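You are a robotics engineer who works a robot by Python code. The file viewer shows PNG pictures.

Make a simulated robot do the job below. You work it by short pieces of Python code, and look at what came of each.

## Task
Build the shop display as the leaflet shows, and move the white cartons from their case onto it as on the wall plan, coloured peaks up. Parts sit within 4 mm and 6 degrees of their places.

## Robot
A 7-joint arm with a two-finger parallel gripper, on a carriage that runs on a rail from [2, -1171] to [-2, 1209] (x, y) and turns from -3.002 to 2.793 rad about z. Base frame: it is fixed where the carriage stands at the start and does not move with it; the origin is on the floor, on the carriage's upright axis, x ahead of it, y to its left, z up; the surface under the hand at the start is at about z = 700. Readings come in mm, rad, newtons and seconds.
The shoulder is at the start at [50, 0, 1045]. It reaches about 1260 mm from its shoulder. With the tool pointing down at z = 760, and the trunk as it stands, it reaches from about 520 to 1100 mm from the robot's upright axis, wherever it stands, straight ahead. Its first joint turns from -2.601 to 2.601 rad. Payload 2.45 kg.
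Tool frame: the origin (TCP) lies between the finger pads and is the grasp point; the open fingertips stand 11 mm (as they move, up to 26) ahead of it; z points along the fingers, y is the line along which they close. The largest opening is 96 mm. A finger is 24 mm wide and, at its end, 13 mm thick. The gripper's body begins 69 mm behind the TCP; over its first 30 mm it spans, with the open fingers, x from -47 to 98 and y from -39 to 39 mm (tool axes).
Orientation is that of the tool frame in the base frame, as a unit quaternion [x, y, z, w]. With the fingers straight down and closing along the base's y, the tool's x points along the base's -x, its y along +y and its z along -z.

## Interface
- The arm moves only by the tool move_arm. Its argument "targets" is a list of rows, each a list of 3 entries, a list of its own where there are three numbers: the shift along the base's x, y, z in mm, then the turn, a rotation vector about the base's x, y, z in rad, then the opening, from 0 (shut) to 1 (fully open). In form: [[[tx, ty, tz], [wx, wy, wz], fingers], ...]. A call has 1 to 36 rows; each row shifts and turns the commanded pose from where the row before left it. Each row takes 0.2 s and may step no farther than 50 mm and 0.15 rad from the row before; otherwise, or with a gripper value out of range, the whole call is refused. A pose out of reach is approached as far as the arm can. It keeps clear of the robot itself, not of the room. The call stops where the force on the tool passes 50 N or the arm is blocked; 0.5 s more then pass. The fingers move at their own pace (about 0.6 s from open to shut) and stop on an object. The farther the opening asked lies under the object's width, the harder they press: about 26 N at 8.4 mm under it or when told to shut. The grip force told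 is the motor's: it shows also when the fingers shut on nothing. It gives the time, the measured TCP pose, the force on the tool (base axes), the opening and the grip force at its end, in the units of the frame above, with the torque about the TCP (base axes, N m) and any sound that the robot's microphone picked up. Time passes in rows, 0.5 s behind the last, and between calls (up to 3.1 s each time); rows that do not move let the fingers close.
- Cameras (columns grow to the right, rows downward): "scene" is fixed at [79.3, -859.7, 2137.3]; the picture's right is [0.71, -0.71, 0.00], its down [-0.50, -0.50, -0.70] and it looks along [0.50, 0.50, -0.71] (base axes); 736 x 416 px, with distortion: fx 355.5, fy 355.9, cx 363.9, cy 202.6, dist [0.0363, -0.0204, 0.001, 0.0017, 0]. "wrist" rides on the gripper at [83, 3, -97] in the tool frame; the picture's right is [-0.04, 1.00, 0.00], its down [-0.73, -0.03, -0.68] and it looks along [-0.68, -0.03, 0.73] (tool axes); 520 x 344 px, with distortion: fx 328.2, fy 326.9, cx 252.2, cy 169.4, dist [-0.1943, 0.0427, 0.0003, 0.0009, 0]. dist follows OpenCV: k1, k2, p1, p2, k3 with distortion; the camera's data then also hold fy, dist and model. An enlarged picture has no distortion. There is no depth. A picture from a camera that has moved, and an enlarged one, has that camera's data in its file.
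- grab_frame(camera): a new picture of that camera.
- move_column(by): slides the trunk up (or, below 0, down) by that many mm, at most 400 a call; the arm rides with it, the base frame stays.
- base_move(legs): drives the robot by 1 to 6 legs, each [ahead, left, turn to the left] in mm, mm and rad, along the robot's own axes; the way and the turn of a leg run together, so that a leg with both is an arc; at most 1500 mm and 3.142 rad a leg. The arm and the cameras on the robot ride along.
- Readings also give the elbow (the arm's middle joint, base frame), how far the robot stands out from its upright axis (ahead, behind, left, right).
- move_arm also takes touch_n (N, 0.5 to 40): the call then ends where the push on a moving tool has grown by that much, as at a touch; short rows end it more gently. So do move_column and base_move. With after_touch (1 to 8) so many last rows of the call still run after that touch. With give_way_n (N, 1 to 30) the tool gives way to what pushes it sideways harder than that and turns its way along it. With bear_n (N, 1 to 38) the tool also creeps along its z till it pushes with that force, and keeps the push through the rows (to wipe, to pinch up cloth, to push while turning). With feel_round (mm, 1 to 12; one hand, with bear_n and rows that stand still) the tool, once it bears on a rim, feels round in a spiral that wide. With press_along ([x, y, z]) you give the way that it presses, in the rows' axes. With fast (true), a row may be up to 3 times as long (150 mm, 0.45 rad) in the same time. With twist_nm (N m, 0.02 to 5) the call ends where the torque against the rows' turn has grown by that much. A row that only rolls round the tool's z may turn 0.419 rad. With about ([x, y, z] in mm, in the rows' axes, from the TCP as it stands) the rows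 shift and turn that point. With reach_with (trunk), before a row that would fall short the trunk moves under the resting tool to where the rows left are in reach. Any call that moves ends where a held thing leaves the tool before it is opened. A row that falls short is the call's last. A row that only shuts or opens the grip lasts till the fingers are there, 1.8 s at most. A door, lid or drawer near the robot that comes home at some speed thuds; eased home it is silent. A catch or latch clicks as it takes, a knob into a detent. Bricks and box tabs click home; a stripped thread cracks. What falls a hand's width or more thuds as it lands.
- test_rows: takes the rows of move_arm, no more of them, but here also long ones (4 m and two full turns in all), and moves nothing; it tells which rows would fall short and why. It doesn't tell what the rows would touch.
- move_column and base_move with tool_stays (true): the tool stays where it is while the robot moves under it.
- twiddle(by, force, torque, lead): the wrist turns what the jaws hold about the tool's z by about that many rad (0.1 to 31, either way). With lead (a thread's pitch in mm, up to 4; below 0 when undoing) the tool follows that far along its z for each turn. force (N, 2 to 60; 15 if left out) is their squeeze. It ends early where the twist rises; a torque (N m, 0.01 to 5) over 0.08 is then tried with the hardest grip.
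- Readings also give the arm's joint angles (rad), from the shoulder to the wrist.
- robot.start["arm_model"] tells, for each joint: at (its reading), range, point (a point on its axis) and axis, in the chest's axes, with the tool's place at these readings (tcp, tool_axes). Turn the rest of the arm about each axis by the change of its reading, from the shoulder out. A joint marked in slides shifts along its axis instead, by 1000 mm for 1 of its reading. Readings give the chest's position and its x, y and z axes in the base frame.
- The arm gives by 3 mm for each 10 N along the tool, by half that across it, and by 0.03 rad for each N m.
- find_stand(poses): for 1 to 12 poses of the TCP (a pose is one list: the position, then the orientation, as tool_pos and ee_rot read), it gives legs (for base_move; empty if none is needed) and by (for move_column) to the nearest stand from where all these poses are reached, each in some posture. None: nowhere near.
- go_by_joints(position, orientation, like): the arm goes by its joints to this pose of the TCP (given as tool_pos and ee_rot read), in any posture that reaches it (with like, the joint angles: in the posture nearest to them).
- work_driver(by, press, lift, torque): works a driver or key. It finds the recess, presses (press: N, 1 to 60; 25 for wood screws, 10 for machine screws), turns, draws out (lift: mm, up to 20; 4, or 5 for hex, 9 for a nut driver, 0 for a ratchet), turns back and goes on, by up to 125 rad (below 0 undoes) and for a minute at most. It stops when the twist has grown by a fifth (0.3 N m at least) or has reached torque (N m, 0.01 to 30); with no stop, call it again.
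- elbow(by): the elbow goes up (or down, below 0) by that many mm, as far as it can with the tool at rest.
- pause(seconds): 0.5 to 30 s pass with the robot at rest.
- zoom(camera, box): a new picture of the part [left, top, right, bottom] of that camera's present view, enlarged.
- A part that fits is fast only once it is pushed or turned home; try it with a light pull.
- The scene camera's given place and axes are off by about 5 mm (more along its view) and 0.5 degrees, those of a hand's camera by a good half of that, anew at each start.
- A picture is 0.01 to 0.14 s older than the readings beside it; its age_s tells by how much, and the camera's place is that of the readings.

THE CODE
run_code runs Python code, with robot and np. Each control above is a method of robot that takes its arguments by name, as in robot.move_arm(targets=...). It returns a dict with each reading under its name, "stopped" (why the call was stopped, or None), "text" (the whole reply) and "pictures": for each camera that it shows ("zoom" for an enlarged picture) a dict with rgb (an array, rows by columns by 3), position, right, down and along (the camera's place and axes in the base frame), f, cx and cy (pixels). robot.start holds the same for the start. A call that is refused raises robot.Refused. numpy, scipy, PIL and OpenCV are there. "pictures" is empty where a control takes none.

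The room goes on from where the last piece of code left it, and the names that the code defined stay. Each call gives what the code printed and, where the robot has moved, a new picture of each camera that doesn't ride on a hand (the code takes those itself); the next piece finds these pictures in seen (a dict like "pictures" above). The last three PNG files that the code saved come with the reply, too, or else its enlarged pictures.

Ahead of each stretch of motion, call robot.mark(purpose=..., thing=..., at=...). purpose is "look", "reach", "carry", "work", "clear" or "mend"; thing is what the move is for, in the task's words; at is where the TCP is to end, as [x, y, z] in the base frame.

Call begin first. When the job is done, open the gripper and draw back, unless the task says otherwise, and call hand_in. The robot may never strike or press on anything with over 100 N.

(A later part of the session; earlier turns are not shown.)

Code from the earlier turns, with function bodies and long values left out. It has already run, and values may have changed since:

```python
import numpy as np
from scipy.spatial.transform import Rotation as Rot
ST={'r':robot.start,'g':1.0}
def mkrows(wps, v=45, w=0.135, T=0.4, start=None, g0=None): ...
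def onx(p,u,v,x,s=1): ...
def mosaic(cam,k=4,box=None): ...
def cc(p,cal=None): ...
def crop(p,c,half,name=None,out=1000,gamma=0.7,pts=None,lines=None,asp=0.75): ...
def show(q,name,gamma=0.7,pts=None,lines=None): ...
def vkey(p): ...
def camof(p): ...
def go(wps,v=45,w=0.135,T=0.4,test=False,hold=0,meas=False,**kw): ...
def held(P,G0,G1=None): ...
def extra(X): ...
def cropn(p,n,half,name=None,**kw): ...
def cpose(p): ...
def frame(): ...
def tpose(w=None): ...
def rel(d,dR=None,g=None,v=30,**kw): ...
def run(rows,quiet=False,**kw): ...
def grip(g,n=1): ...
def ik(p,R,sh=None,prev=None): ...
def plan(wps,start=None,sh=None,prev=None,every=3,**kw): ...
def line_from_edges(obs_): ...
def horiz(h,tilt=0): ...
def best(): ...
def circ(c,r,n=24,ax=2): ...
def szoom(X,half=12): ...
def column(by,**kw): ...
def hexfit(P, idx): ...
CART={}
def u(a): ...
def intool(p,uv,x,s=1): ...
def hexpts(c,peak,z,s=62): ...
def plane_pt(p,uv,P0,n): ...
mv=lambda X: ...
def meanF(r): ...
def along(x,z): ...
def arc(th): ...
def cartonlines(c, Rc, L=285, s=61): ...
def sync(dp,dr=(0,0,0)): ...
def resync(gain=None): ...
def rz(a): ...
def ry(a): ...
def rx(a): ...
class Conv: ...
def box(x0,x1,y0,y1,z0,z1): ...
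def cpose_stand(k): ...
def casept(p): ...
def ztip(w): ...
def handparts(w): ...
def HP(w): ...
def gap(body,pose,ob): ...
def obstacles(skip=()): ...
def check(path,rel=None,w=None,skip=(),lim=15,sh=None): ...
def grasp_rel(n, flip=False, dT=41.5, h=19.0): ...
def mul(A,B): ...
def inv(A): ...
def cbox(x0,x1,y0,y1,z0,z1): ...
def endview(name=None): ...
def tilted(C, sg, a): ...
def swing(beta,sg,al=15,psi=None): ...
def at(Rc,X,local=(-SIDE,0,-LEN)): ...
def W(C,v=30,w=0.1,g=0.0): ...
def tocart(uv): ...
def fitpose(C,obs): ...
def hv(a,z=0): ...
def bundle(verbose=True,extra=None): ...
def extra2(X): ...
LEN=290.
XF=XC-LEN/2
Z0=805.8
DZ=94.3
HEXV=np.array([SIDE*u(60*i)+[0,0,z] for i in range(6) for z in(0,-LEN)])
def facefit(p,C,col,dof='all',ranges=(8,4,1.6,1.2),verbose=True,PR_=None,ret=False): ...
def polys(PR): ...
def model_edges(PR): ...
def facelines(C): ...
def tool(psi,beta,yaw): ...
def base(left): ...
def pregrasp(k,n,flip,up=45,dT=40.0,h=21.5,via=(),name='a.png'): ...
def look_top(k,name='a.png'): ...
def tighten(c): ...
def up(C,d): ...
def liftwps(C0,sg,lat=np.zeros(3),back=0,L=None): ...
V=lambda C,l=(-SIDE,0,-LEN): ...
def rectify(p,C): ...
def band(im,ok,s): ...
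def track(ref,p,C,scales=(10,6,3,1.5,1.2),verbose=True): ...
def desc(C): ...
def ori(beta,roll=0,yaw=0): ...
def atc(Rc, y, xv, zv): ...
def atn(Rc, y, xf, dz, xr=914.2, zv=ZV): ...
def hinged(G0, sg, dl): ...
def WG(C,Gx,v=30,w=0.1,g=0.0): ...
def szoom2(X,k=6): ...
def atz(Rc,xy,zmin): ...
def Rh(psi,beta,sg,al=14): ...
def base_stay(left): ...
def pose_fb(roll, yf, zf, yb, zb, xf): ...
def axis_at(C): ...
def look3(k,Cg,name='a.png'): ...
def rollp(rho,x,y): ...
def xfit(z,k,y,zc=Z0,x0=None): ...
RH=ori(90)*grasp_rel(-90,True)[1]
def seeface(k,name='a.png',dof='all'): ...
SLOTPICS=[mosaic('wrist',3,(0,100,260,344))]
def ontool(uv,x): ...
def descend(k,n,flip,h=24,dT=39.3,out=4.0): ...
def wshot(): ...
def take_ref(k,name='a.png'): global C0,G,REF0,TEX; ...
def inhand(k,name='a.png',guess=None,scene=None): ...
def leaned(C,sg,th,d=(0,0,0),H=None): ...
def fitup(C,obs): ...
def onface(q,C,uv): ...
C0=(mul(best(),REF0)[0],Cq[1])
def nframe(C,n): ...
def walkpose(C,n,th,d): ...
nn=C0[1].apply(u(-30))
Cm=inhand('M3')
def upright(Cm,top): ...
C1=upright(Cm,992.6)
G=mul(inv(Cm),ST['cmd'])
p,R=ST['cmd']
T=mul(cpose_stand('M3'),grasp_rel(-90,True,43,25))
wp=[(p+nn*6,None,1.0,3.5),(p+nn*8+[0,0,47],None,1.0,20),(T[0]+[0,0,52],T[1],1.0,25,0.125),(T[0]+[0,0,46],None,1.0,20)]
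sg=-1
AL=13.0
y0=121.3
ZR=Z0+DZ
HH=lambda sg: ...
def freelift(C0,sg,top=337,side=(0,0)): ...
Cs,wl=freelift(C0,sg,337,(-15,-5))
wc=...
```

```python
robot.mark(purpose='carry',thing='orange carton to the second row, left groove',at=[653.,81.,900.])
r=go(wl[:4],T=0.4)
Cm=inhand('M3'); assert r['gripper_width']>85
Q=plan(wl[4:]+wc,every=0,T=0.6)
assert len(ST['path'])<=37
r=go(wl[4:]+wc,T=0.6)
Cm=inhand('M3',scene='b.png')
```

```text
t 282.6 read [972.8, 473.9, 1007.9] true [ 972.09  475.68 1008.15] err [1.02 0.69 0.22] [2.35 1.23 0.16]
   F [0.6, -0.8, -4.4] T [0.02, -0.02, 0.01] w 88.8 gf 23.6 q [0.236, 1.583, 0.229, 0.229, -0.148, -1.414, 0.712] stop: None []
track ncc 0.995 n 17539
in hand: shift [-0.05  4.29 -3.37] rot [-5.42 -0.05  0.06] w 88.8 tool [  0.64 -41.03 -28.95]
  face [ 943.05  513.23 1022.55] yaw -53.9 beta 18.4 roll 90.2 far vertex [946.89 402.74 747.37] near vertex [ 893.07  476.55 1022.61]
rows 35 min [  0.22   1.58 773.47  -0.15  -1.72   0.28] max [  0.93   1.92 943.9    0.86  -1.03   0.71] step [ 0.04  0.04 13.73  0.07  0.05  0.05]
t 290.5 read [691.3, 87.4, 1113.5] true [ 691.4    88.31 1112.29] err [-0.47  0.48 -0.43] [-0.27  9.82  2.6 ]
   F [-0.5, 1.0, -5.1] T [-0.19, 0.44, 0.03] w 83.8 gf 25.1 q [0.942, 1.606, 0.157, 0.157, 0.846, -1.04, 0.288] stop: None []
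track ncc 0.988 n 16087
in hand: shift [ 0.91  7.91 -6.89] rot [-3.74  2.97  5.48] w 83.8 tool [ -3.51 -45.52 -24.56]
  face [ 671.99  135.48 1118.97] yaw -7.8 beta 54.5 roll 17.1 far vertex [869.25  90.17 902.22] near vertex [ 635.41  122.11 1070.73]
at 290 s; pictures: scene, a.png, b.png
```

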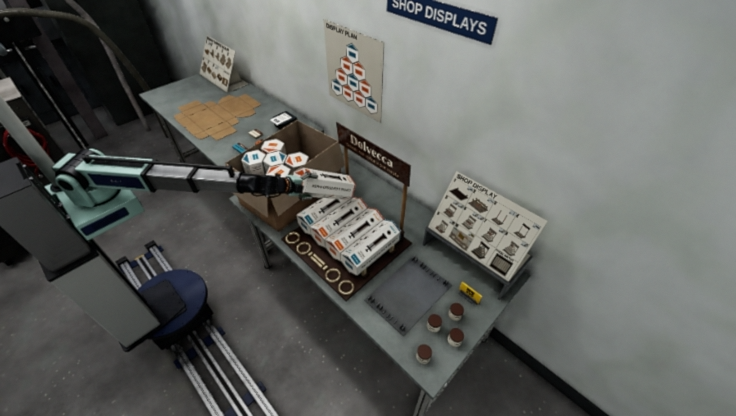

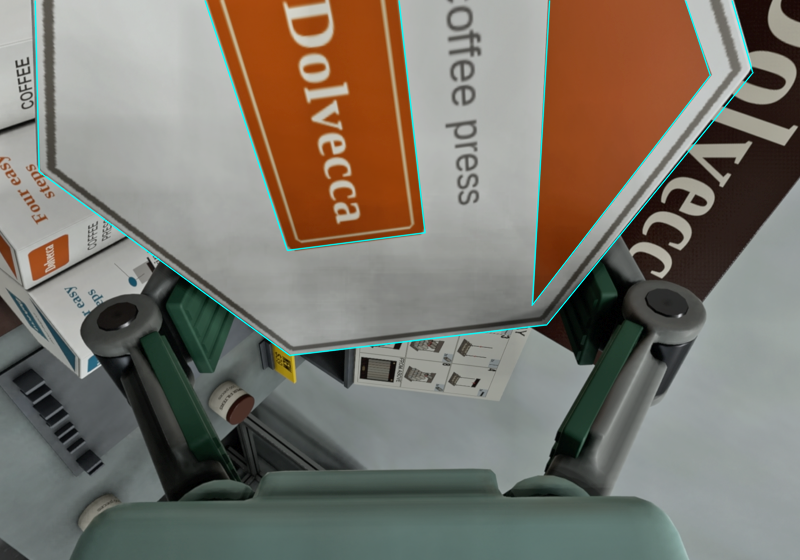

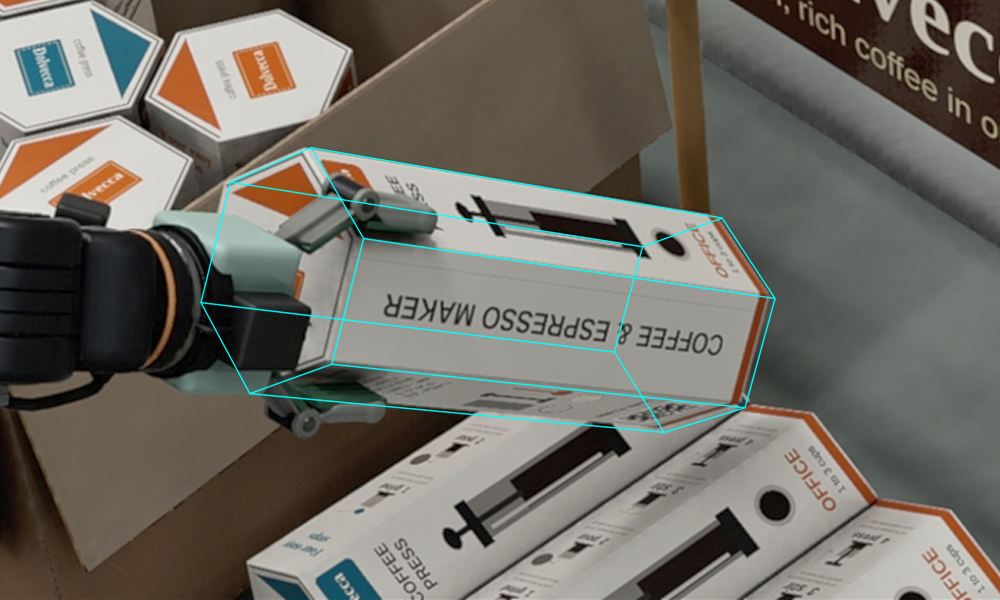

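```python
G=mul(inv(Cm),ST['cmd'])
def roll_eq(beta,sg,extra=0.7):
    t=inv(ST['rel']); d=abs(t[0][1])-11; rho=np.degrees(np.arctan(d/123/np.tan(np.radians(beta))))+extra
    yax=t[1].apply([0,1,0]); yax=yax*np.sign(yax[0]); off=np.degrees(np.arctan2(yax[1],yax[0]))
    return -sg*rho-off
print(roll_eq(54.5,sg,0),roll_eq(62,sg),roll_eq(70,sg))
wp=[W(atc(ori(63,roll_eq(63,sg),-3),y0-5,895,878),16,0.055),W(atc(ori(70,roll_eq(70,sg)),y0,908,852),14,0.05),W(atc(ori(71,roll_eq(71,sg)),y0,910,840),7,0.03)]
Q=plan(wp,every=0,T=0.5); res=check(ST['path'],rel=inv(G),w=84,skip=('M3',),lim=20)
r=go(wp,T=0.5,hold=2); print(meanF(r))
Cm=inhand('M3',scene='b.png'); print(V(Cm,(0,0,-LEN)))
```

```text
16.14963524004957 14.016750209303508 11.36187888787515
rows 13 min [  0.93   1.37 773.52   0.86  -1.04  -0.16] max [  1.     1.6  797.84   1.36  -1.01   0.28] step [0.01 0.03 4.   0.07 0.01 0.06]
close: [(-4.1, 13, ('CARTON', 'S')), (-3.1, 13, ('CARTON', 'M4'))]
t 293.9 read [681.9, 75.3, 989.2] true [681.13  76.31 988.74] err [-0.66  0.34  0.32] [ 5.53 -0.67 -3.06]
   F [0.0, -0.4, -2.9] T [-0.12, 0.24, -0.04] w 83.8 gf 24.9 q [1.007, 1.372, 0.169, 0.169, 1.361, -1.038, -0.152] stop: None []
['mean force: [-0.99, -0.48, -3.45]']
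track ncc 0.988 n 15967
in hand: shift [ 0.93  8.22 -7.19] rot [-4.12  3.02  5.45] w 83.8 tool [ -3.51 -45.68 -24.59]
  face [657.11 121.63 991.78] yaw -0.6 beta 71.4 roll 10.8 far vertex [912.33 107.52 841.41] near vertex [637.54 110.17 934.07]
[931.9  118.98 899.11]
at 294 s; pictures: scene, a.png, b.png
```

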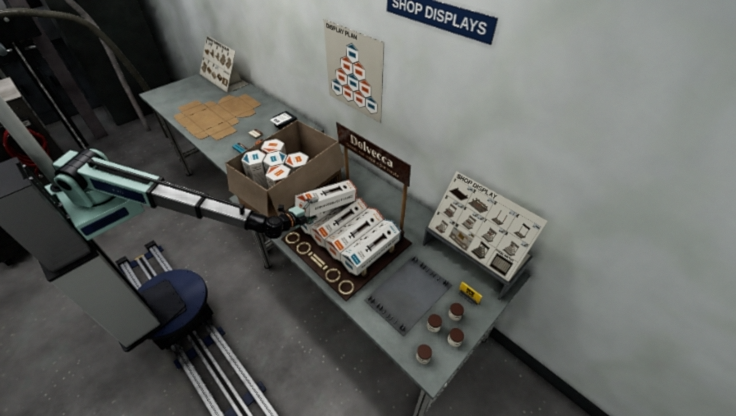

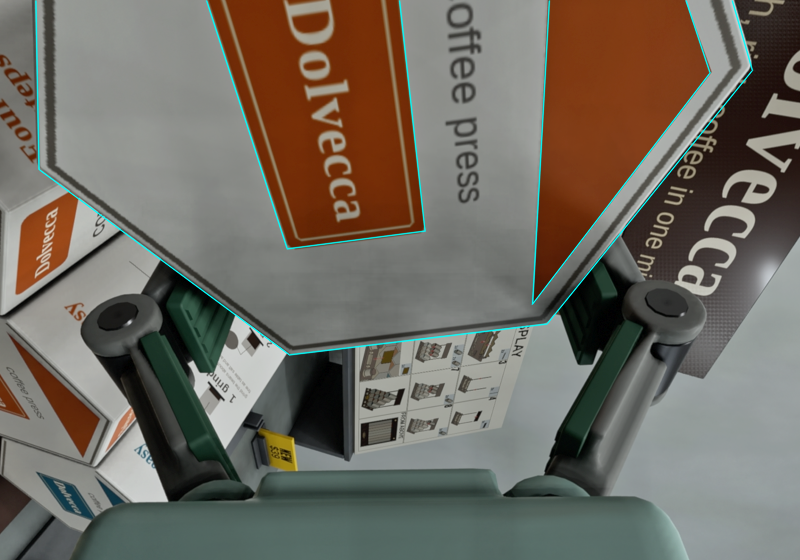

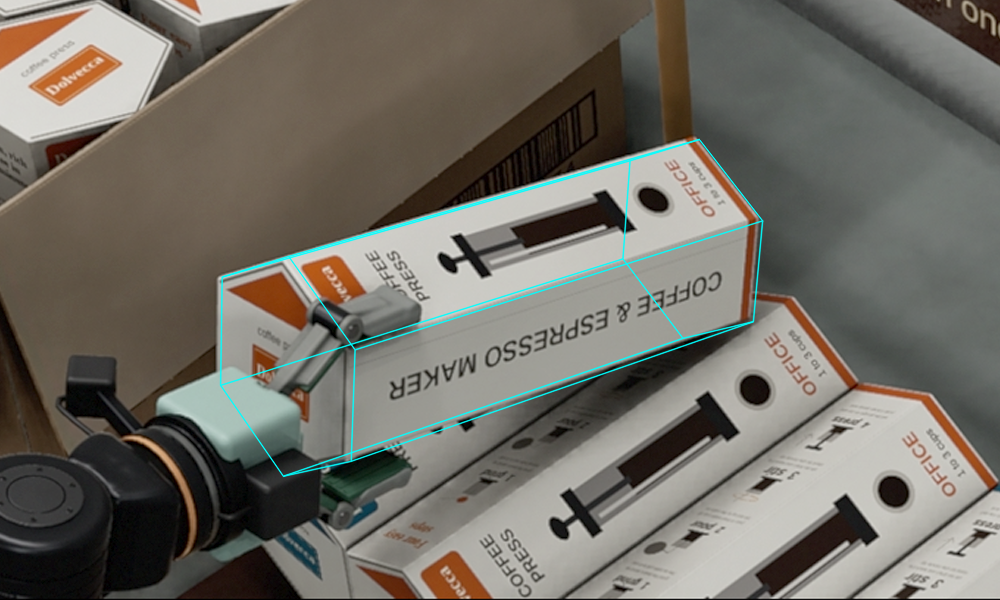

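```python
def leveling(Cm,y0,zrow,xv,rho0,beta0,yfront=0.0,dz=0.0):
    zc0=V(Cm,(0,0,-LEN))[2]; base_=zc0-71.6*np.cos(np.radians(30-abs(rho0)))*np.sin(np.radians(beta0))
    print('groove',base_,'nominal',zrow-62)
    out=[]
    for s,rs,yb in ((0.3,0.62,1),(0.6,0.25,1),(0.85,0.05,0.5),(1,0,0)):
        be=beta0+(90-beta0)*s; rho=rho0*rs; Rc=ori(be,rho,-np.degrees(yfront*yb/LEN))
        zc=base_+71.6*np.cos(np.radians(30-abs(rho)))*np.sin(np.radians(be))-1.2+dz
        p,_=atc(Rc,y0,xv,0); p[2]+=zc-V((p,Rc),(0,0,-LEN))[2]; out.append((p,Rc))
    # the front comes down on the groove
    pf=out[-1][0].copy(); zf=max(zrow-2.5,pf[2]); be=90-np.degrees((zf-pf[2])/LEN); out[-1]=(np.array([pf[0],y0,zf]),ori(be))
    return out
G=mul(inv(Cm),ST['cmd']); yaw_,be_,ro_=desc(Cm)
Cs=leveling(Cm,y0-1,ZR,914,ro_,be_)
for C in Cs: desc(C)
wp=[W(C,v,0.05) for C,v in zip(Cs,(14,14,10,5))]
Q=plan(wp,every=0,T=0.4); res=check(ST['path'],rel=inv(G),w=84,skip=('M3',),lim=15)
r=go(wp,T=0.4,hold=2); print(meanF(r))
Cm=inhand('M3',scene='b.png'); print(axis_at(Cm))
```

```text
face [657.11 121.63 991.78] yaw -0.6 beta 71.4 roll 10.8 far vertex [912.33 107.52 841.41] near vertex [637.54 110.17 934.07]
groove 835.0278722781334 nominal 838.0999999999999
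  face [646.31 120.3  963.35] yaw 0.0 beta 77.0 roll 6.7 far vertex [914.93 113.05 837.91] near vertex [632.41 113.05 903.37]
  face [635.45 120.3  934.54] yaw -0.0 beta 82.5 roll 2.7 far vertex [914.97 117.37 835.51] near vertex [627.42 117.37 873.13]
  face [628.36 120.3  910.24] yaw 0.0 beta 87.2 roll 0.5 far vertex [914.99 119.71 834.17] near vertex [625.33 119.71 848.32]
  face [625.  120.3 897.6] yaw 0.0 beta 89.7 roll 0.0 far vertex [914.62 120.3  833.84] near vertex [624.62 120.3  835.6 ]
rows 12 min [  1.     1.17 797.97   1.36  -1.17  -0.39] max [  1.04   1.37 828.38   1.81  -1.04  -0.16] step [0.01 0.03 4.12 0.06 0.02 0.03]
close: [(-2.7, 3, ('CARTON', 'M4')), (-2.3, 4, ('CARTON', 'S')), (0.7, 7, ('fingm', 'M4'))]
t 296.8 read [650.1, 73.4, 895.2] true [650.5   74.18 893.59] err [ 0.65 -0.61 -0.09] [-1.9   0.63  0.77]
   F [1.9, -0.3, -1.9] T [-0.11, -0.33, -0.08] w 83.8 gf 23.8 q [1.052, 1.171, 0.185, 0.185, 1.81, -1.173, -0.387] stop: None []
['mean force: [1.77, 0.25, -2.02]']
track ncc 0.986 n 15723
in hand: shift [ 0.88  8.58 -7.47] rot [-4.12  2.91  5.1 ] w 83.8 tool [ -3.27 -46.09 -24.32]
  face [625.8  120.18 897.54] yaw 0.1 beta 89.8 roll -0.0 far vertex [915.54 120.49 834.34] near vertex [625.54 120.2  835.54]
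[array([120.3, 897.1]), array([120.5, 896.3])]
at 297 s; pictures: scene, a.png, b.png
```

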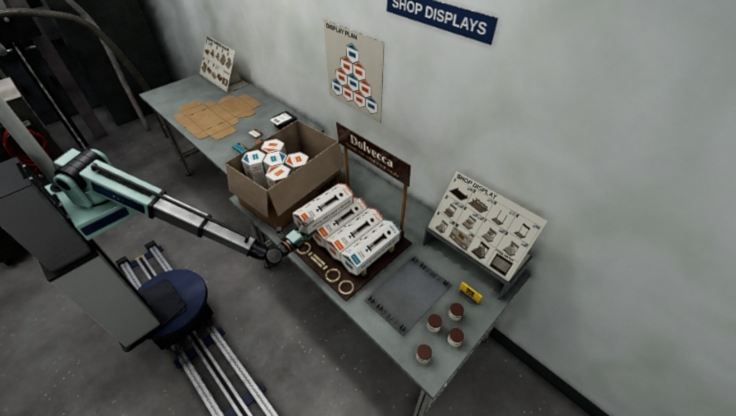

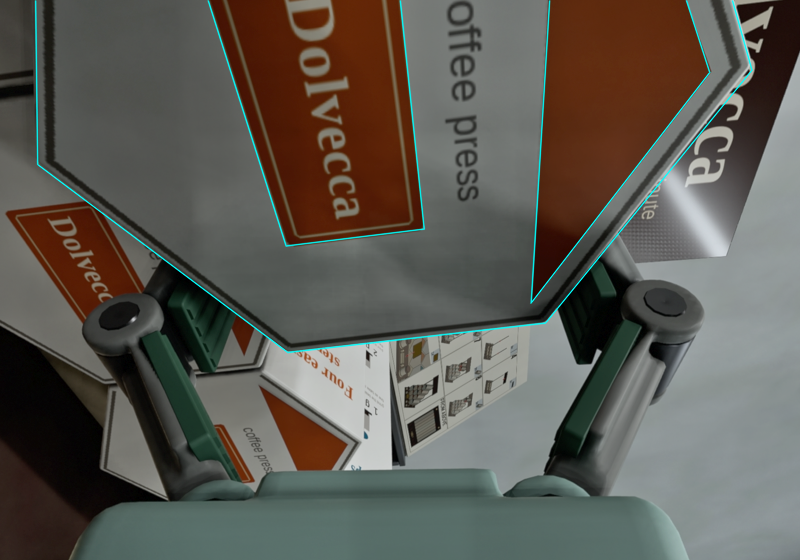

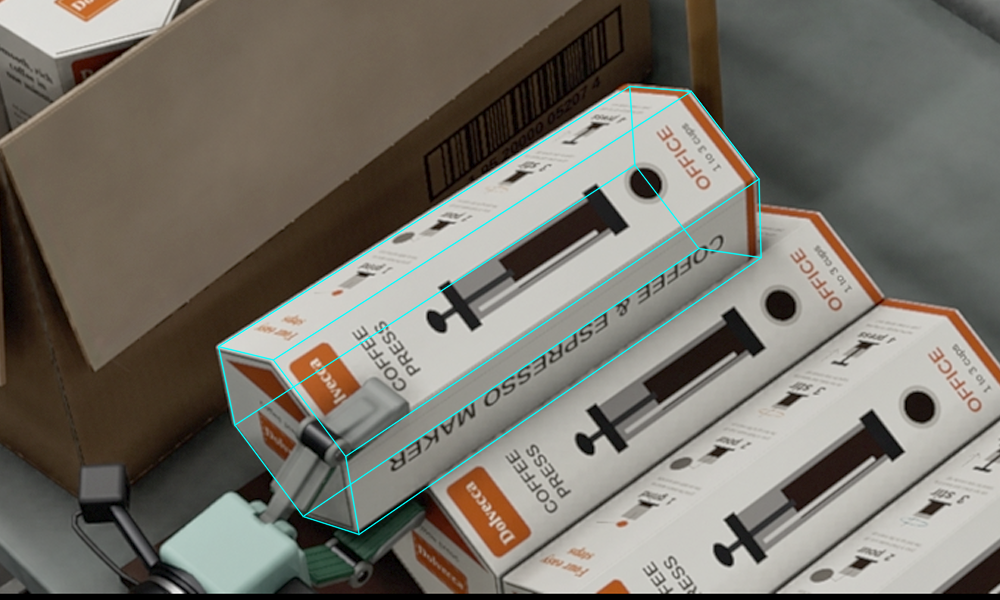

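```python
DZ=92.45; ZR=805.5+DZ
def release_push(k,y0,zr,sg,xface):
    CART[k]['pose']=(np.array([xface,y0,zr]),ori(90))
    p,R=ST['cmd']; nm={'o':'orange','b':'blue'}[CART[k]['col']]
    robot.mark(purpose='carry',thing=nm+' carton, pushed flush in its row',at=[648.6,float(y0),float(zr)])
    xb=xface-33
    wp=[(p+[-2,sg*5,0],None,1.0,3),(np.array([xface-24,p[1]+sg*7,p[2]+1]),None,1.0,16),(np.array([xb-1,y0+sg*22,zr-3]),RH,0.7,14),(np.array([xb,y0,zr-3]),RH,0.42,12)]
    Q=plan(wp,every=0,T=0.3); res=check(ST['path'][3:],lim=6)
    r=go(wp,T=0.3)
    Cq,Tm=seeface(k)
    return Cq,Tm
Cq,Tm=release_push('M3',y0,ZR,sg,625.5)
```

```text
rows 11 min [  1.04   1.14 747.94   1.78  -1.22  -0.48] max [  1.1    1.17 830.4    1.81  -1.12  -0.38] step [ 0.02  0.01 17.91  0.01  0.04  0.03]
close: [(4.3, 0, ('fingp', 'M3'))]
t 299.7 read [593.4, 121.0, 895.9] true [591.67 122.08 895.06] err [-0.83  0.78  0.11] [ 0.79  3.59 -0.79]
   F [0.1, -1.4, 0.3] T [-0.02, 0.0, 0.01] w 40.6 gf 0.0 q [1.079, 1.141, 0.143, 0.145, 1.792, -1.114, -0.478] stop: None []
facefit n 69 hex 25 med err 0.40
facefit n 95 hex 37 med err 0.11
  face [622.93 120.64 897.23] yaw -1.9 beta 89.4 roll -0.2 far vertex [912.08 111.46 832.04] near vertex [622.25 120.83 835.23]
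tool [591.67 122.08 895.06] face - tool [31.26 -1.43  2.16]
at 300 s; pictures: scene, a.png
```

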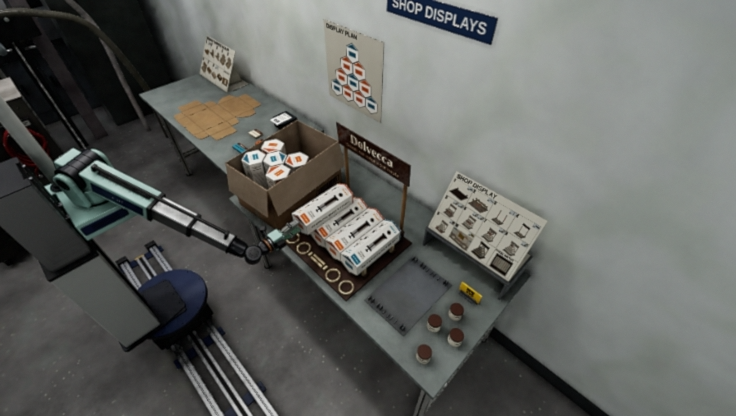

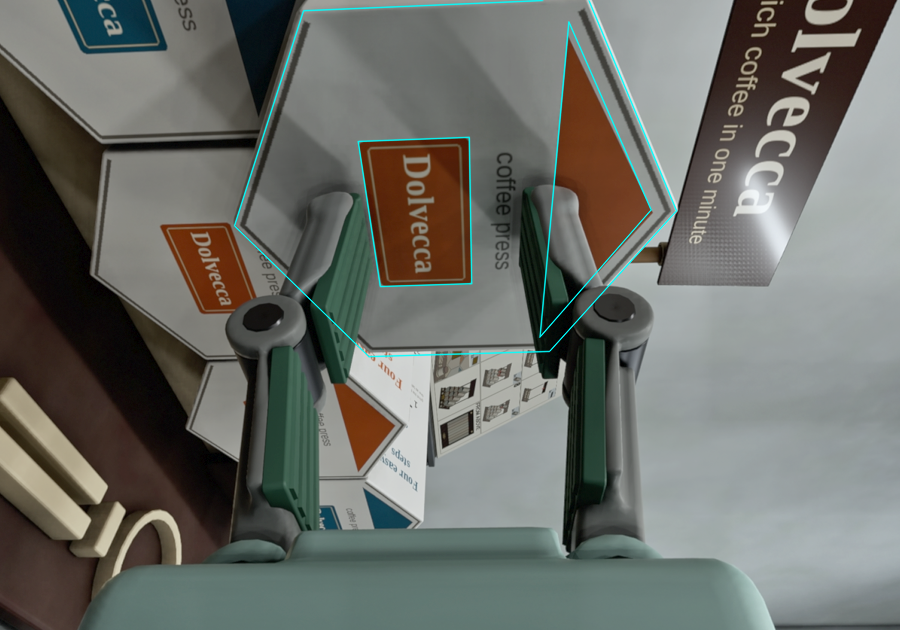

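```python
def push_home(k,y0,zr,ks=()):
    d=XF-25.5+0.9-best()[0][0]
    r=go([(ST['cmd'][0]+[8,0,0],None,None,6),(ST['cmd'][0]+[d-6,0,0],None,None,12),(ST['cmd'][0]+[d,0,0],None,None,4)],T=0.3)
    CART[k]['pose']=(np.array([XF,y0,zr]),ori(90))
    Cq,Tm=seeface(k)
    X=np.array([680,y0-20,zr-40])
    crop(szoom(X+[60,0,0]),X,220,'b.png',lines=sum([facelines(CART[j]['pose'])[:3] for j in CART if 'pose' in CART[j]],[]),asp=0.8)
    return Cq
SLOTPICS.append(mosaic('wrist',3,(0,100,260,344)))
Cq=push_home('M3',y0,ZR)
```

```text
t 301.6 read [648.2, 121.2, 896.0] true [647.87 121.04 893.54] err [-1.61 -0.26 -1.41] [ 1.05  2.84 -3.3 ]
   F [-2.6, 0.6, 0.6] T [0.04, -0.01, 0.07] w 41.1 gf 0.5 q [1.011, 1.155, 0.157, 0.157, 1.822, -1.052, -0.48] stop: None []
facefit n 94 hex 36 med err 0.25
facefit n 96 hex 38 med err 0.11
  face [673.96 119.69 895.96] yaw -1.9 beta 89.4 roll -0.2 far vertex [963.14 110.49 830.89] near vertex [673.31 119.95 833.96]
tool [647.87 121.04 893.54] face - tool [26.09 -1.35  2.42]
at 302 s; pictures: scene, a.png, b.png
```

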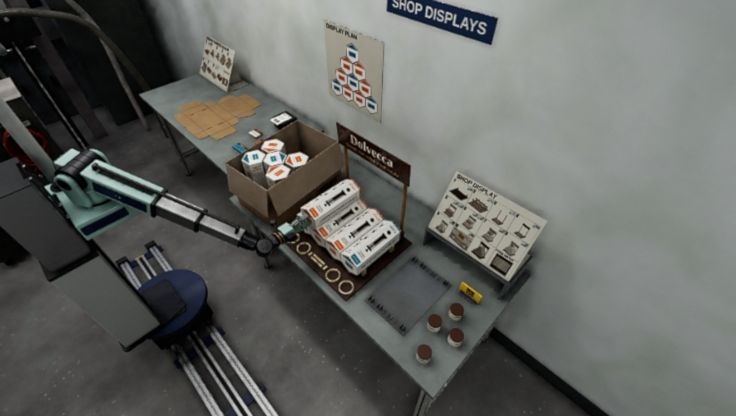

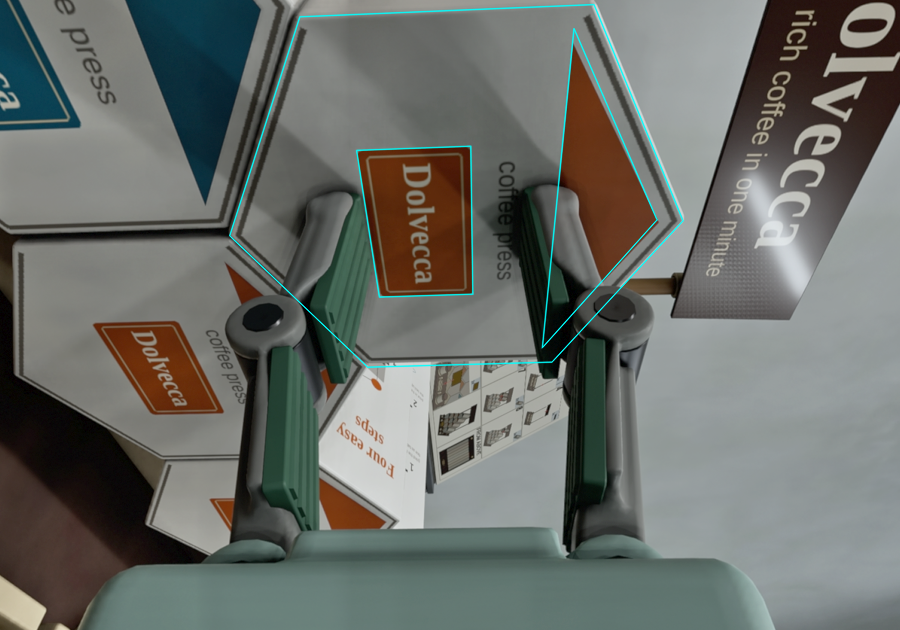

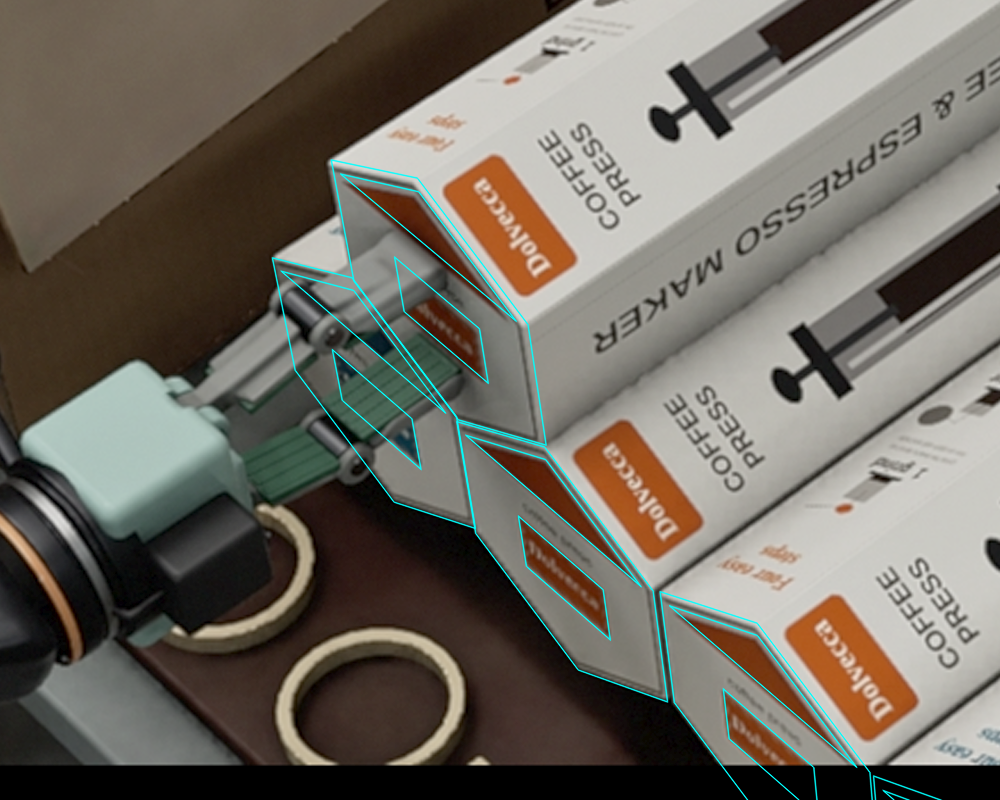

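```python
resync(0.4)
CART['R2']['c']=CART['R2']['c']+[1.5,-1.0]
Gs=grasp_rel(-150,True,45,21); T=mul(cpose_stand('R2'),Gs); print(T[0])
robot.mark(purpose='reach',thing='orange carton in the case',at=list(map(float,T[0])))
p,R=ST['cmd']
wp=[(p+[-32,0,6],None,0.42,22),(np.array([625,140,1020]),tool(0,58,-78),0.7),(np.array([735,255,1095]),tool(0,15,-30),0.96),(T[0]+[-15,-15,100],T[1],0.96),(T[0]+[0,0,47],None,0.96,25)]
Q=plan(wp,every=0); res=check(ST['path'][1:],lim=20)
r=go(wp); resync(0.4)
q=look_top('R2')
```

```text
resync [-1.44 -0.18 -0.18] [ 1.02  2.92 -2.15]
[883.5  410.08 972.5 ]
rows 24 min [  0.35   1.15 703.61   0.    -1.65  -0.48] max [  1.03   1.69 889.93   1.82  -0.99   0.04] step [ 0.05  0.07 20.12  0.19  0.06  0.12]
close: [(4.9, 0, ('fingp', 'M3')), (5.0, 0, ('fingm', 'M3')), (6.5, 23, ('fingm', 'wR')), (9.2, 22, ('fingm', 'flapR')), (12.9, 23, ('fingm', 'R2')), (12.9, 23, ('fingp', 'R2')), (14.4, 0, ('fingm', 'M4')), (14.4, 0, ('fingm', 'S'))]
t 307.2 read [884.7, 410.6, 1020.5] true [ 884.93  411.74 1020.02] err [1.44 1.66 0.52] [ 0.64  4.06 -1.55]
   F [-0.1, 0.2, 0.6] T [0.02, 0.01, -0.02] w 92.2 gf 0.0 q [0.361, 1.604, 0.216, 0.216, -0.003, -1.607, -0.463] stop: None []
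resync [1.32 1.09 0.76] [-0.85  4.97 -1.78]
facefit n 70 hex 31 med err 0.14
facefit n 70 hex 31 med err 0.11
R2 flat [-0.81  0.41  0.  ] -0.07412464341751501 free z [-0.91  0.41  0.2 ]
at 307 s; pictures: scene, a.png
```

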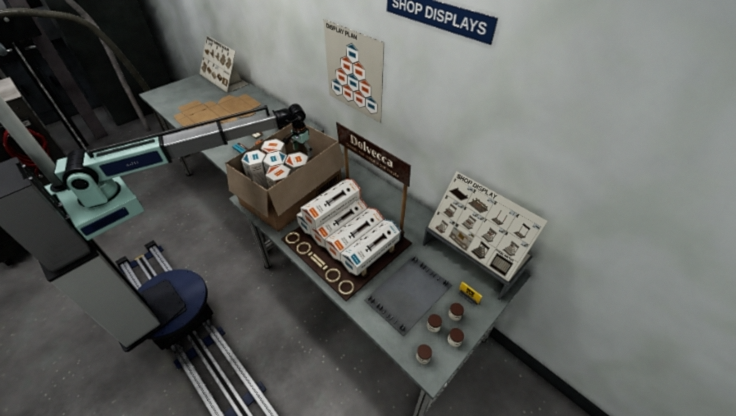

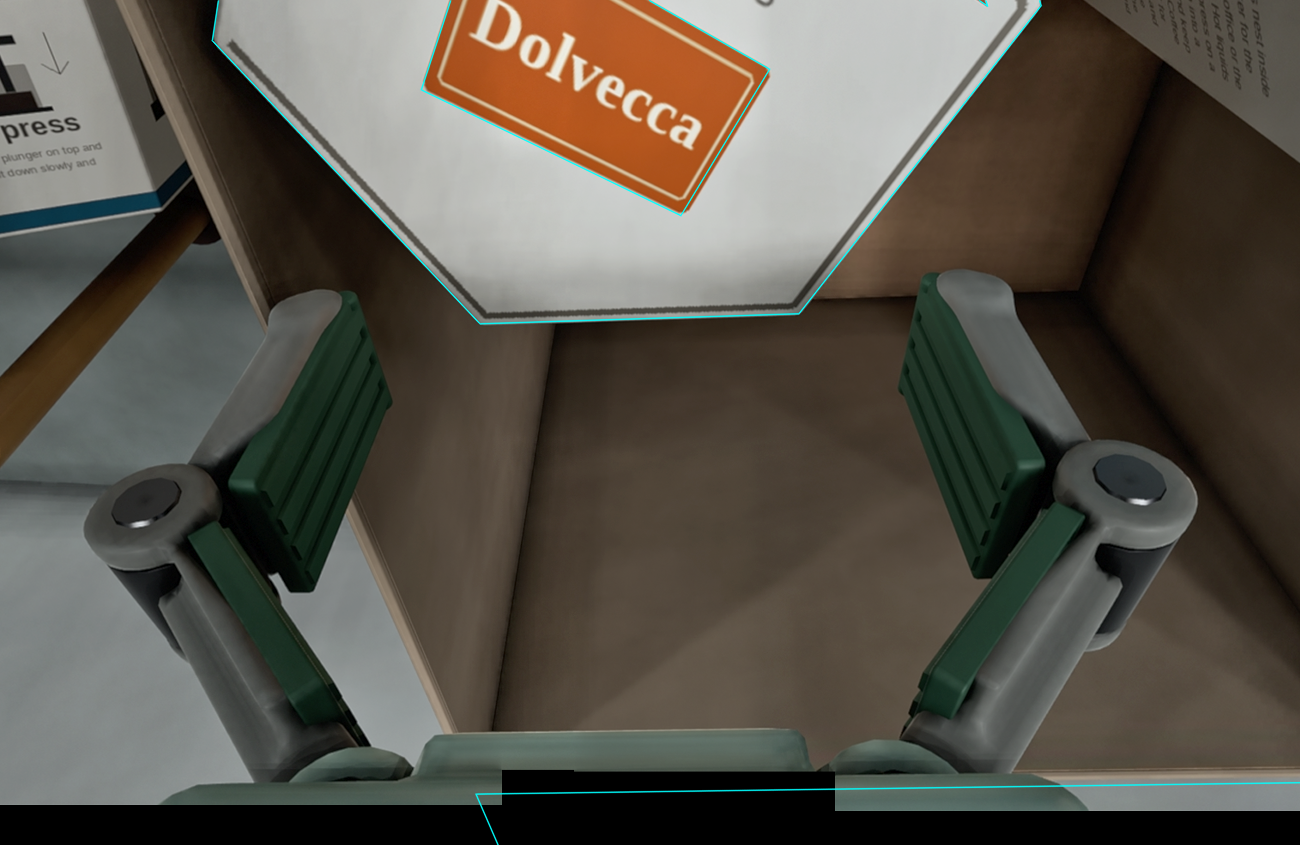

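```python
r=descend('R2',-150,True,h=21,dT=42.5,out=2.5)
assert not r['stopped']
r=grip(0.0); take_ref('R2')
nn=C0[1].apply(u(-150)); dd=u(15)
robot.mark(purpose='carry',thing='orange carton, walked clear of the blue one in the case',at=list(map(float,ST['cmd'][0]+dd*75)))
wp=[W(walkpose(C0,-150,3.0,nn*3+[0,0,6]),5,0.04),W(walkpose(C0,-150,3.5,dd*60+[0,0,6]),12,0.04)]
r=go(wp,T=0.4)
Cm=inhand('R2'); print(Cm[1].apply([0,0,1]),(Cm[1].apply(HEXV)+Cm[0])[:,2].min())
```

```text
t 310.0 read [879.2, 408.7, 972.9] true [878.33 409.62 972.92] err [-0.97  0.69  0.64] [-1.05  5.14  1.6 ]
   F [0.2, 0.6, -0.5] T [-0.04, 0.0, 0.04] w 92.2 gf 0.1 q [0.367, 1.55, 0.213, 0.213, -0.003, -1.553, -0.466] stop: None []
facefit n 85 hex 35 med err 0.14
carton [836.55 405.62 994.76] tool: along n 42.0 side -0.6 depth 21.8
t 311.0 read [881.1, 411.0, 973.3] true [879.97 410.57 974.11] err [0.67 1.63 1.82] [-4.87  5.01 -0.72]
   F [1.2, 1.9, 2.8] T [0.0, 0.0, 0.01] w 87.7 gf 25.7 q [0.365, 1.55, 0.213, 0.215, -0.005, -1.553, -0.464] stop: None []
facefit n 85 hex 35 med err 0.11
carton [838.1  405.5  994.78] 156.18907234003728 tool in carton [-36.25 -21.53 -20.67] G [-36.   -20.13 -21.55]
t 313.3 read [939.0, 424.5, 979.1] true [937.58 424.67 978.31] err [ 0.14  0.19 -0.85] [-0.57  5.58 -2.23]
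   F [-0.5, 0.2, -3.4] T [-0.09, 0.03, -0.02] w 87.2 gf 25.0 q [0.335, 1.557, 0.232, 0.232, 0.023, -1.506, -0.435] stop: None []
track ncc 0.997 n 16114
in hand: shift [ 0.04  0.03 -0.11] rot [ 0.09 -0.14 -0.01] w 87.2 tool [-36.34 -21.6  -20.43]
  face [894.9  419.31 996.71] yaw 9.9 beta 3.5 roll 146.3 far vertex [968.71 397.19 710.34] near vertex [951.5  394.2  999.81]
[-0.06 -0.01  1.  ] 703.8877404676418
at 313 s; pictures: scene, a.png
```

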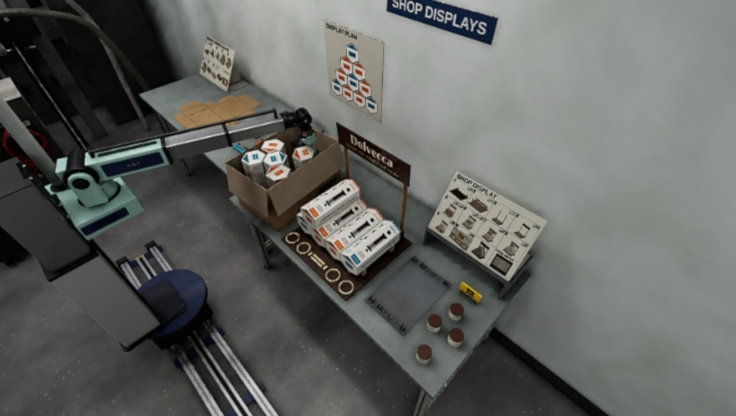

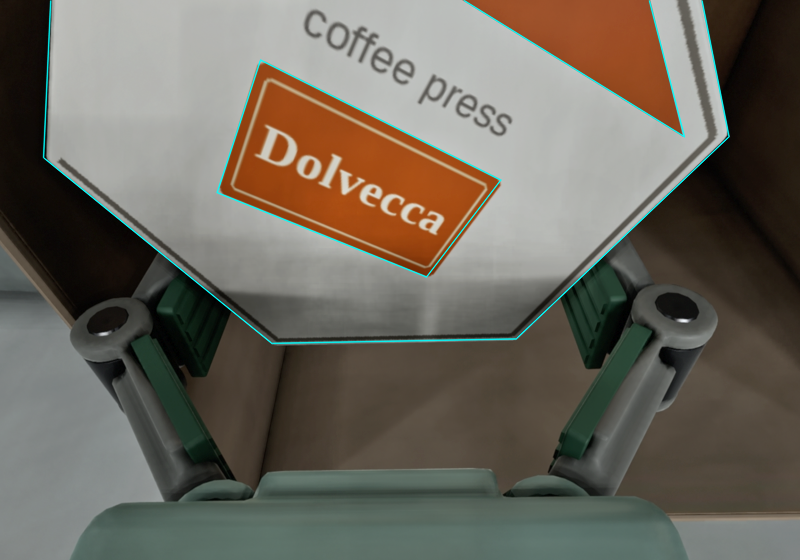

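```python
C1=upright(Cm,992.8); G=mul(inv(Cm),ST['cmd']); print(C1[0])
r=go([W(up(C1,-nn*1.0),7,0.03)],T=0.3)
CART['R2'].update(c=C1[0][:2],top=993.3,peak=float(C1[1].as_rotvec(degrees=True)[2]))
CART['M2']['c']=CART['M2']['c']+[1,-0.3]
p,R=ST['cmd']; T=mul(cpose_stand('M2'),grasp_rel(-90,True,42,25))
robot.mark(purpose='reach',thing='blue carton in the case',at=list(map(float,T[0])))
wp=[(p+nn*6,None,1.0,3.5),(p+nn*6+[0,0,55],None,1.0,22),(T[0]+[0,0,62],T[1],1.0,35,0.135),(T[0]+[0,0,46],None,1.0,20)]
Q=plan(wp,every=0,T=0.3); res=check(ST['path'][2:],w=96,lim=12)
r=go(wp,T=0.3); resync(0.4)
q=look_top('M2')
mkrows([(mul(cpose_stand('M2'),grasp_rel(-90,True,42,26))[0],None,1.0,8)],start=ST['cmd']); res=check(ST['path'],w=96,lim=15)
```

```text
[912.1 422.3 992.8]
t 314.5 read [952.0, 424.9, 974.0] true [952.27 426.1  972.64] err [-0.27 -1.04 -0.06] [ 1.27  1.47 -3.46]
   F [-0.2, -0.5, -1.9] T [0.07, 0.03, -0.06] w 87.2 gf 25.3 q [0.323, 1.553, 0.244, 0.244, -0.002, -1.55, -0.419] stop: None []
rows 23 min [  0.31   1.55 746.71  -0.    -1.62  -0.42] max [  0.36   1.62 953.79   0.    -1.55   1.63] step [ 0.    0.02 12.82  0.    0.02  0.13]
close: [(4.1, 0, ('fingm', 'R2')), (4.8, 0, ('fingp', 'R2')), (6.3, 0, ('linkm', 'R2')), (7.0, 0, ('linkm', 'wR')), (7.1, 0, ('linkp', 'R2')), (9.9, 21, ('fingm', 'M2')), (9.9, 21, ('fingm', 'R1')), (9.9, 21, ('fingp', 'M2')), (11.0, 0, ('linkm', 'flapR'))]
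t 319.8 read [747.1, 451.6, 1015.0] true [ 746.82  452.89 1013.69] err [-0.    1.   -0.81] [ 3.51 -0.65  1.67]
   F [-0.9, -0.1, 0.6] T [0.01, -0.03, 0.01] w 95.6 gf 0.1 q [0.375, 1.602, 0.145, 0.145, 0.002, -1.604, 1.627] stop: None []
resync [ 0.14  0.36 -0.16] [2.59 0.22 2.62]
facefit n 86 hex 37 med err 0.40
facefit n 86 hex 37 med err 0.11
M2 flat [-0.04  0.91  0.  ] 0.5993342707994525 free z [-0.27  0.17 -1.38]
close: [(2.8, 7, ('fingm', 'M2')), (3.4, 7, ('fingp', 'M2')), (3.9, 8, ('linkm', 'M2')), (4.0, 8, ('linkp', 'M2')), (7.9, 8, ('fingm', 'R1')), (8.3, 7, ('linkm', 'R1'))]
at 320 s; pictures: scene, a.png
```

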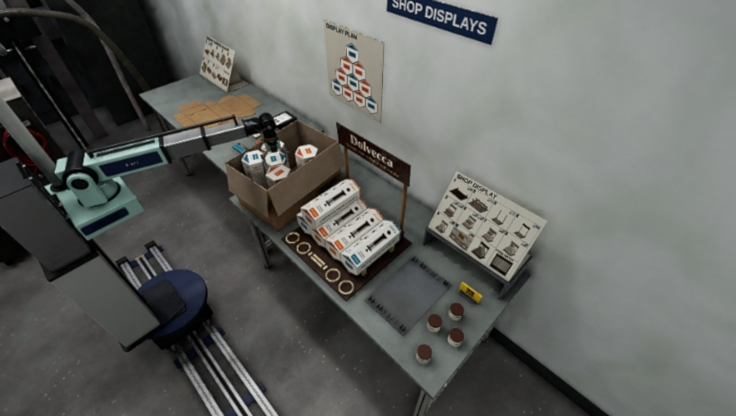

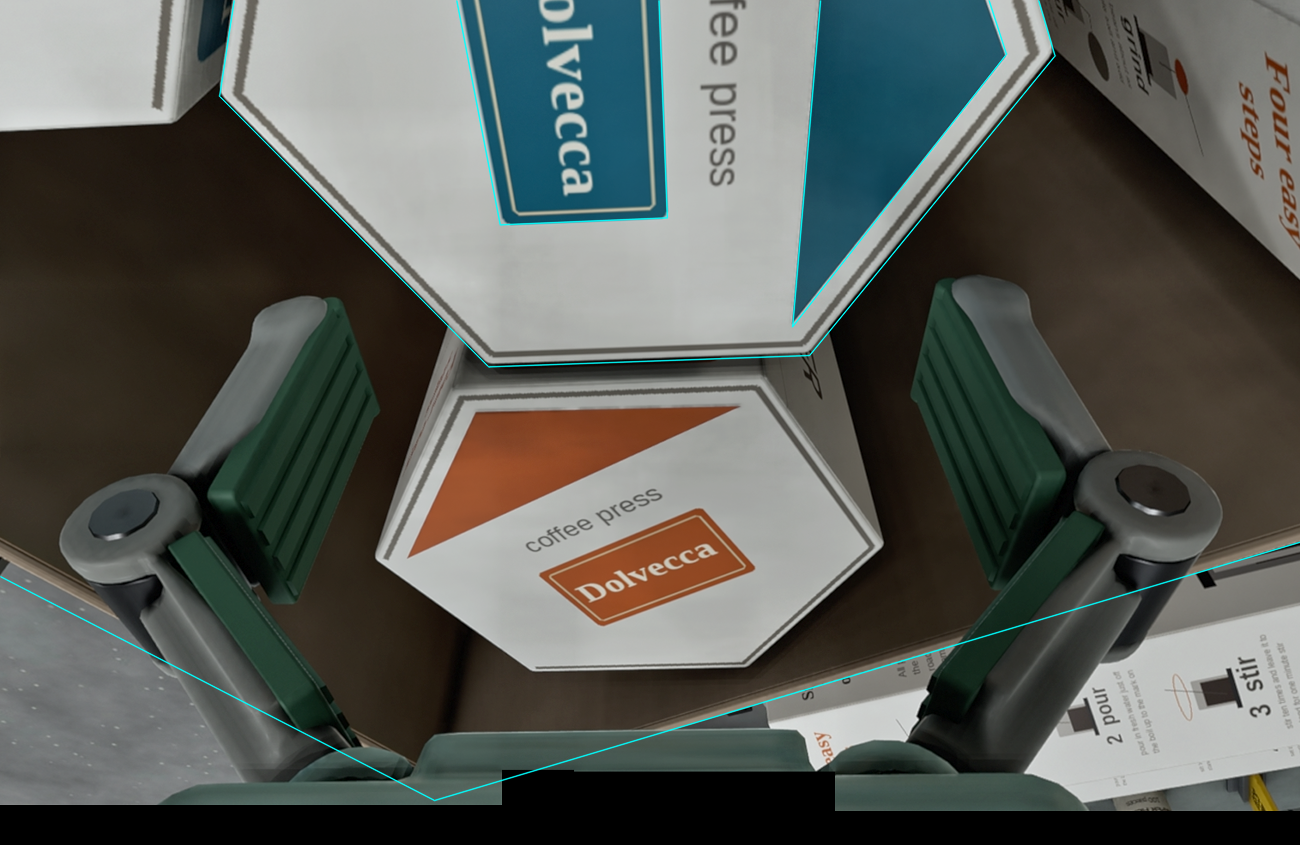

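```python
CART['M2']['c']=CART['M2']['c']+[-0.3,-0.8]
r=descend('M2',-90,True,h=23,dT=36.8,out=4.5)
```

```text
t 322.4 read [749.0, 455.9, 974.1] true [747.2  456.51 971.99] err [-1.81  0.79  0.74] [1.81 0.94 2.26]
   F [0.2, -0.2, 0.4] T [0.01, 0.0, 0.01] w 95.6 gf 0.1 q [0.368, 1.546, 0.145, 0.145, 0.002, -1.548, 1.621] stop: None []
facefit n 108 hex 43 med err 0.21
carton [762.56 490.73 993.68] tool: along n 37.5 side -0.4 depth 21.7
at 322 s; pictures: scene, a.png
```

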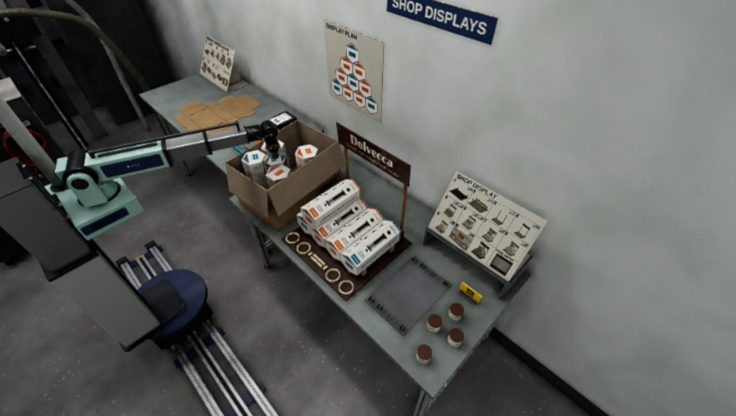

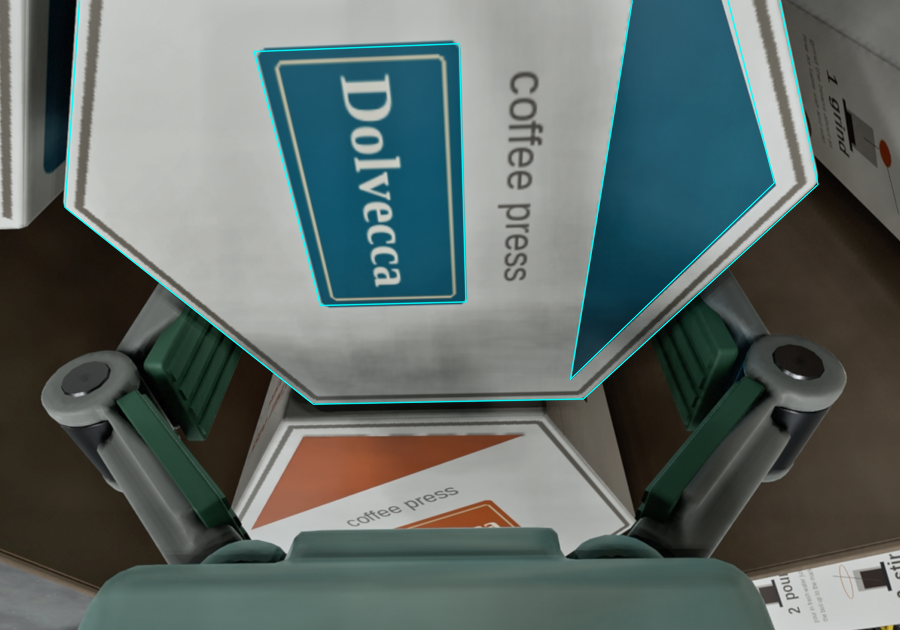

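```python
r=grip(0.0); take_ref('M2')
sg=-1; AL=15.5; y0=12.0
def guided(C0,sg,L,back=4):
    n=C0[1].apply([0,sg,0]); out=[]
    for h,a,b,s in L:
        C=up(tilted(C0,-sg,-a),np.array([0,0,h])+n*back*s)
        ax=C0[1].apply([0,1,0]); out.append((C[0],Rot.from_rotvec(-np.radians(b)*ax)*C[1]))
    return out
Cs=guided(C0,sg,[(25,0.5,0,0.6),(100,1.3,0,1),(200,3,1.5,1),(250,6.2,3,1),(272,10,4,1),(292,13.5,5,1),(345,AL,6,1)])
wl=[W(C,v,0.06) for C,v in zip(Cs,(12,22,28,24,18,16,18))]
print(Cs[-1][0]+Cs[-1][1].apply([0,0,-145]),(Cs[-1][1].apply(HEXV)+Cs[-1][0])[:,2].min())
wc=[W(atz(Rh(-10,8,sg,AL),(800,380),1024),28),W(atz(Rh(5,14,sg,AL),(795,230),1022),30,0.08),W(atz(Rh(13,30,sg,AL),(775,80),1010),28,0.07),W(atz(Rh(AL,45,sg,AL),(760,10),975),24,0.06),W(at(Rh(AL,56,sg,AL),(875,y0-24,930)),18,0.06)]
Q=plan(wl+wc,every=3,T=0.5); res=check(ST['path'],rel=inv(G),w=92,skip=('M2',),lim=25)
```

```text
t 323.4 read [749.5, 455.4, 973.3] true [749.31 454.86 972.87] err [ 0.29 -0.86  1.62] [ 3.12 -2.6  -0.94]
   F [0.6, -1.7, 1.8] T [0.05, 0.01, -0.02] w 92.6 gf 25.5 q [0.37, 1.546, 0.145, 0.145, 0.003, -1.546, 1.621] stop: None []
facefit n 109 hex 43 med err 0.19
carton [763.92 488.83 993.33] -23.813363045099617 tool in carton [  0.35 -36.98 -20.46] G [ -0.03 -36.75 -21.64]
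[ 790.49  513.43 1174.03] 1017.5617042682233
[749. 456. 971.] [  0.36   1.54 747.61   0.    -1.54   1.62]
[749. 456. 994.] [  0.35   1.57 747.44  -0.01  -1.57   1.63]
[ 750.  457. 1054.] [  0.35   1.65 750.28  -0.02  -1.66   1.63]
[ 752.  462. 1132.] [  0.34   1.76 758.37  -0.04  -1.74   1.64]
[ 759.  475. 1205.] [  0.3    1.85 771.91  -0.11  -1.81   1.66]
[ 771.  504. 1249.] [  0.22   1.9  785.13  -0.24  -1.85   1.7 ]
[ 777.  510. 1295.] [  0.2    1.95 801.17  -0.3   -1.89   1.69]
[ 780.  440. 1306.] [  0.29   1.96 812.45  -0.28  -1.82   1.49]
[ 779.  356. 1308.] [  0.4    1.95 825.25  -0.22  -1.72   1.26]
[ 769.  267. 1305.] [  0.53   1.94 836.75  -0.12  -1.62   1.03]
[ 751.  184. 1296.] [  0.65   1.92 845.6    0.02  -1.51   0.84]
[ 727.  106. 1282.] [  0.78   1.88 853.91   0.2   -1.4    0.67]
[ 701.   40. 1255.] [  0.89   1.83 862.47   0.4   -1.31   0.52]
[ 678.   -9. 1212.] [  0.98   1.75 865.9    0.62  -1.23   0.38]
[ 680.  -23. 1162.] [  1.01   1.67 864.16   0.79  -1.14   0.28]
[ 685.  -27. 1131.] [  1.02   1.62 864.5    0.89  -1.1    0.21]
[ 685.  -27. 1131.] [  1.02   1.62 864.5    0.89  -1.1    0.21]
rows 45 min [  0.2    1.54 747.44  -0.3   -1.89   0.21] max [  1.02   1.96 866.28   0.89  -1.1    1.7 ] step [0.04 0.04 5.72 0.08 0.04 0.08]
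close: [(-0.4, 14, ('CARTON', 'R1')), (5.1, 12, ('CARTON', 'L2')), (5.3, 5, ('CARTON', 'L1')), (7.9, 0, ('linkm', 'R1')), (8.9, 3, ('fingm', 'R1')), (13.7, 16, ('CARTON', 'R2')), (17.0, 1, ('linkm', 'L1')), (18.0, 0, ('linkp', 'R1')), (18.6, 25, ('CARTON', 'wR')), (18.9, 25, ('CARTON', 'flapR')), (19.4, 4, ('fingm', 'L1')), (20.2, 4, ('fingp', 'R1')), (23.7, 45, ('CARTON', 'M3'))]
at 323 s; pictures: scene, a.png
```

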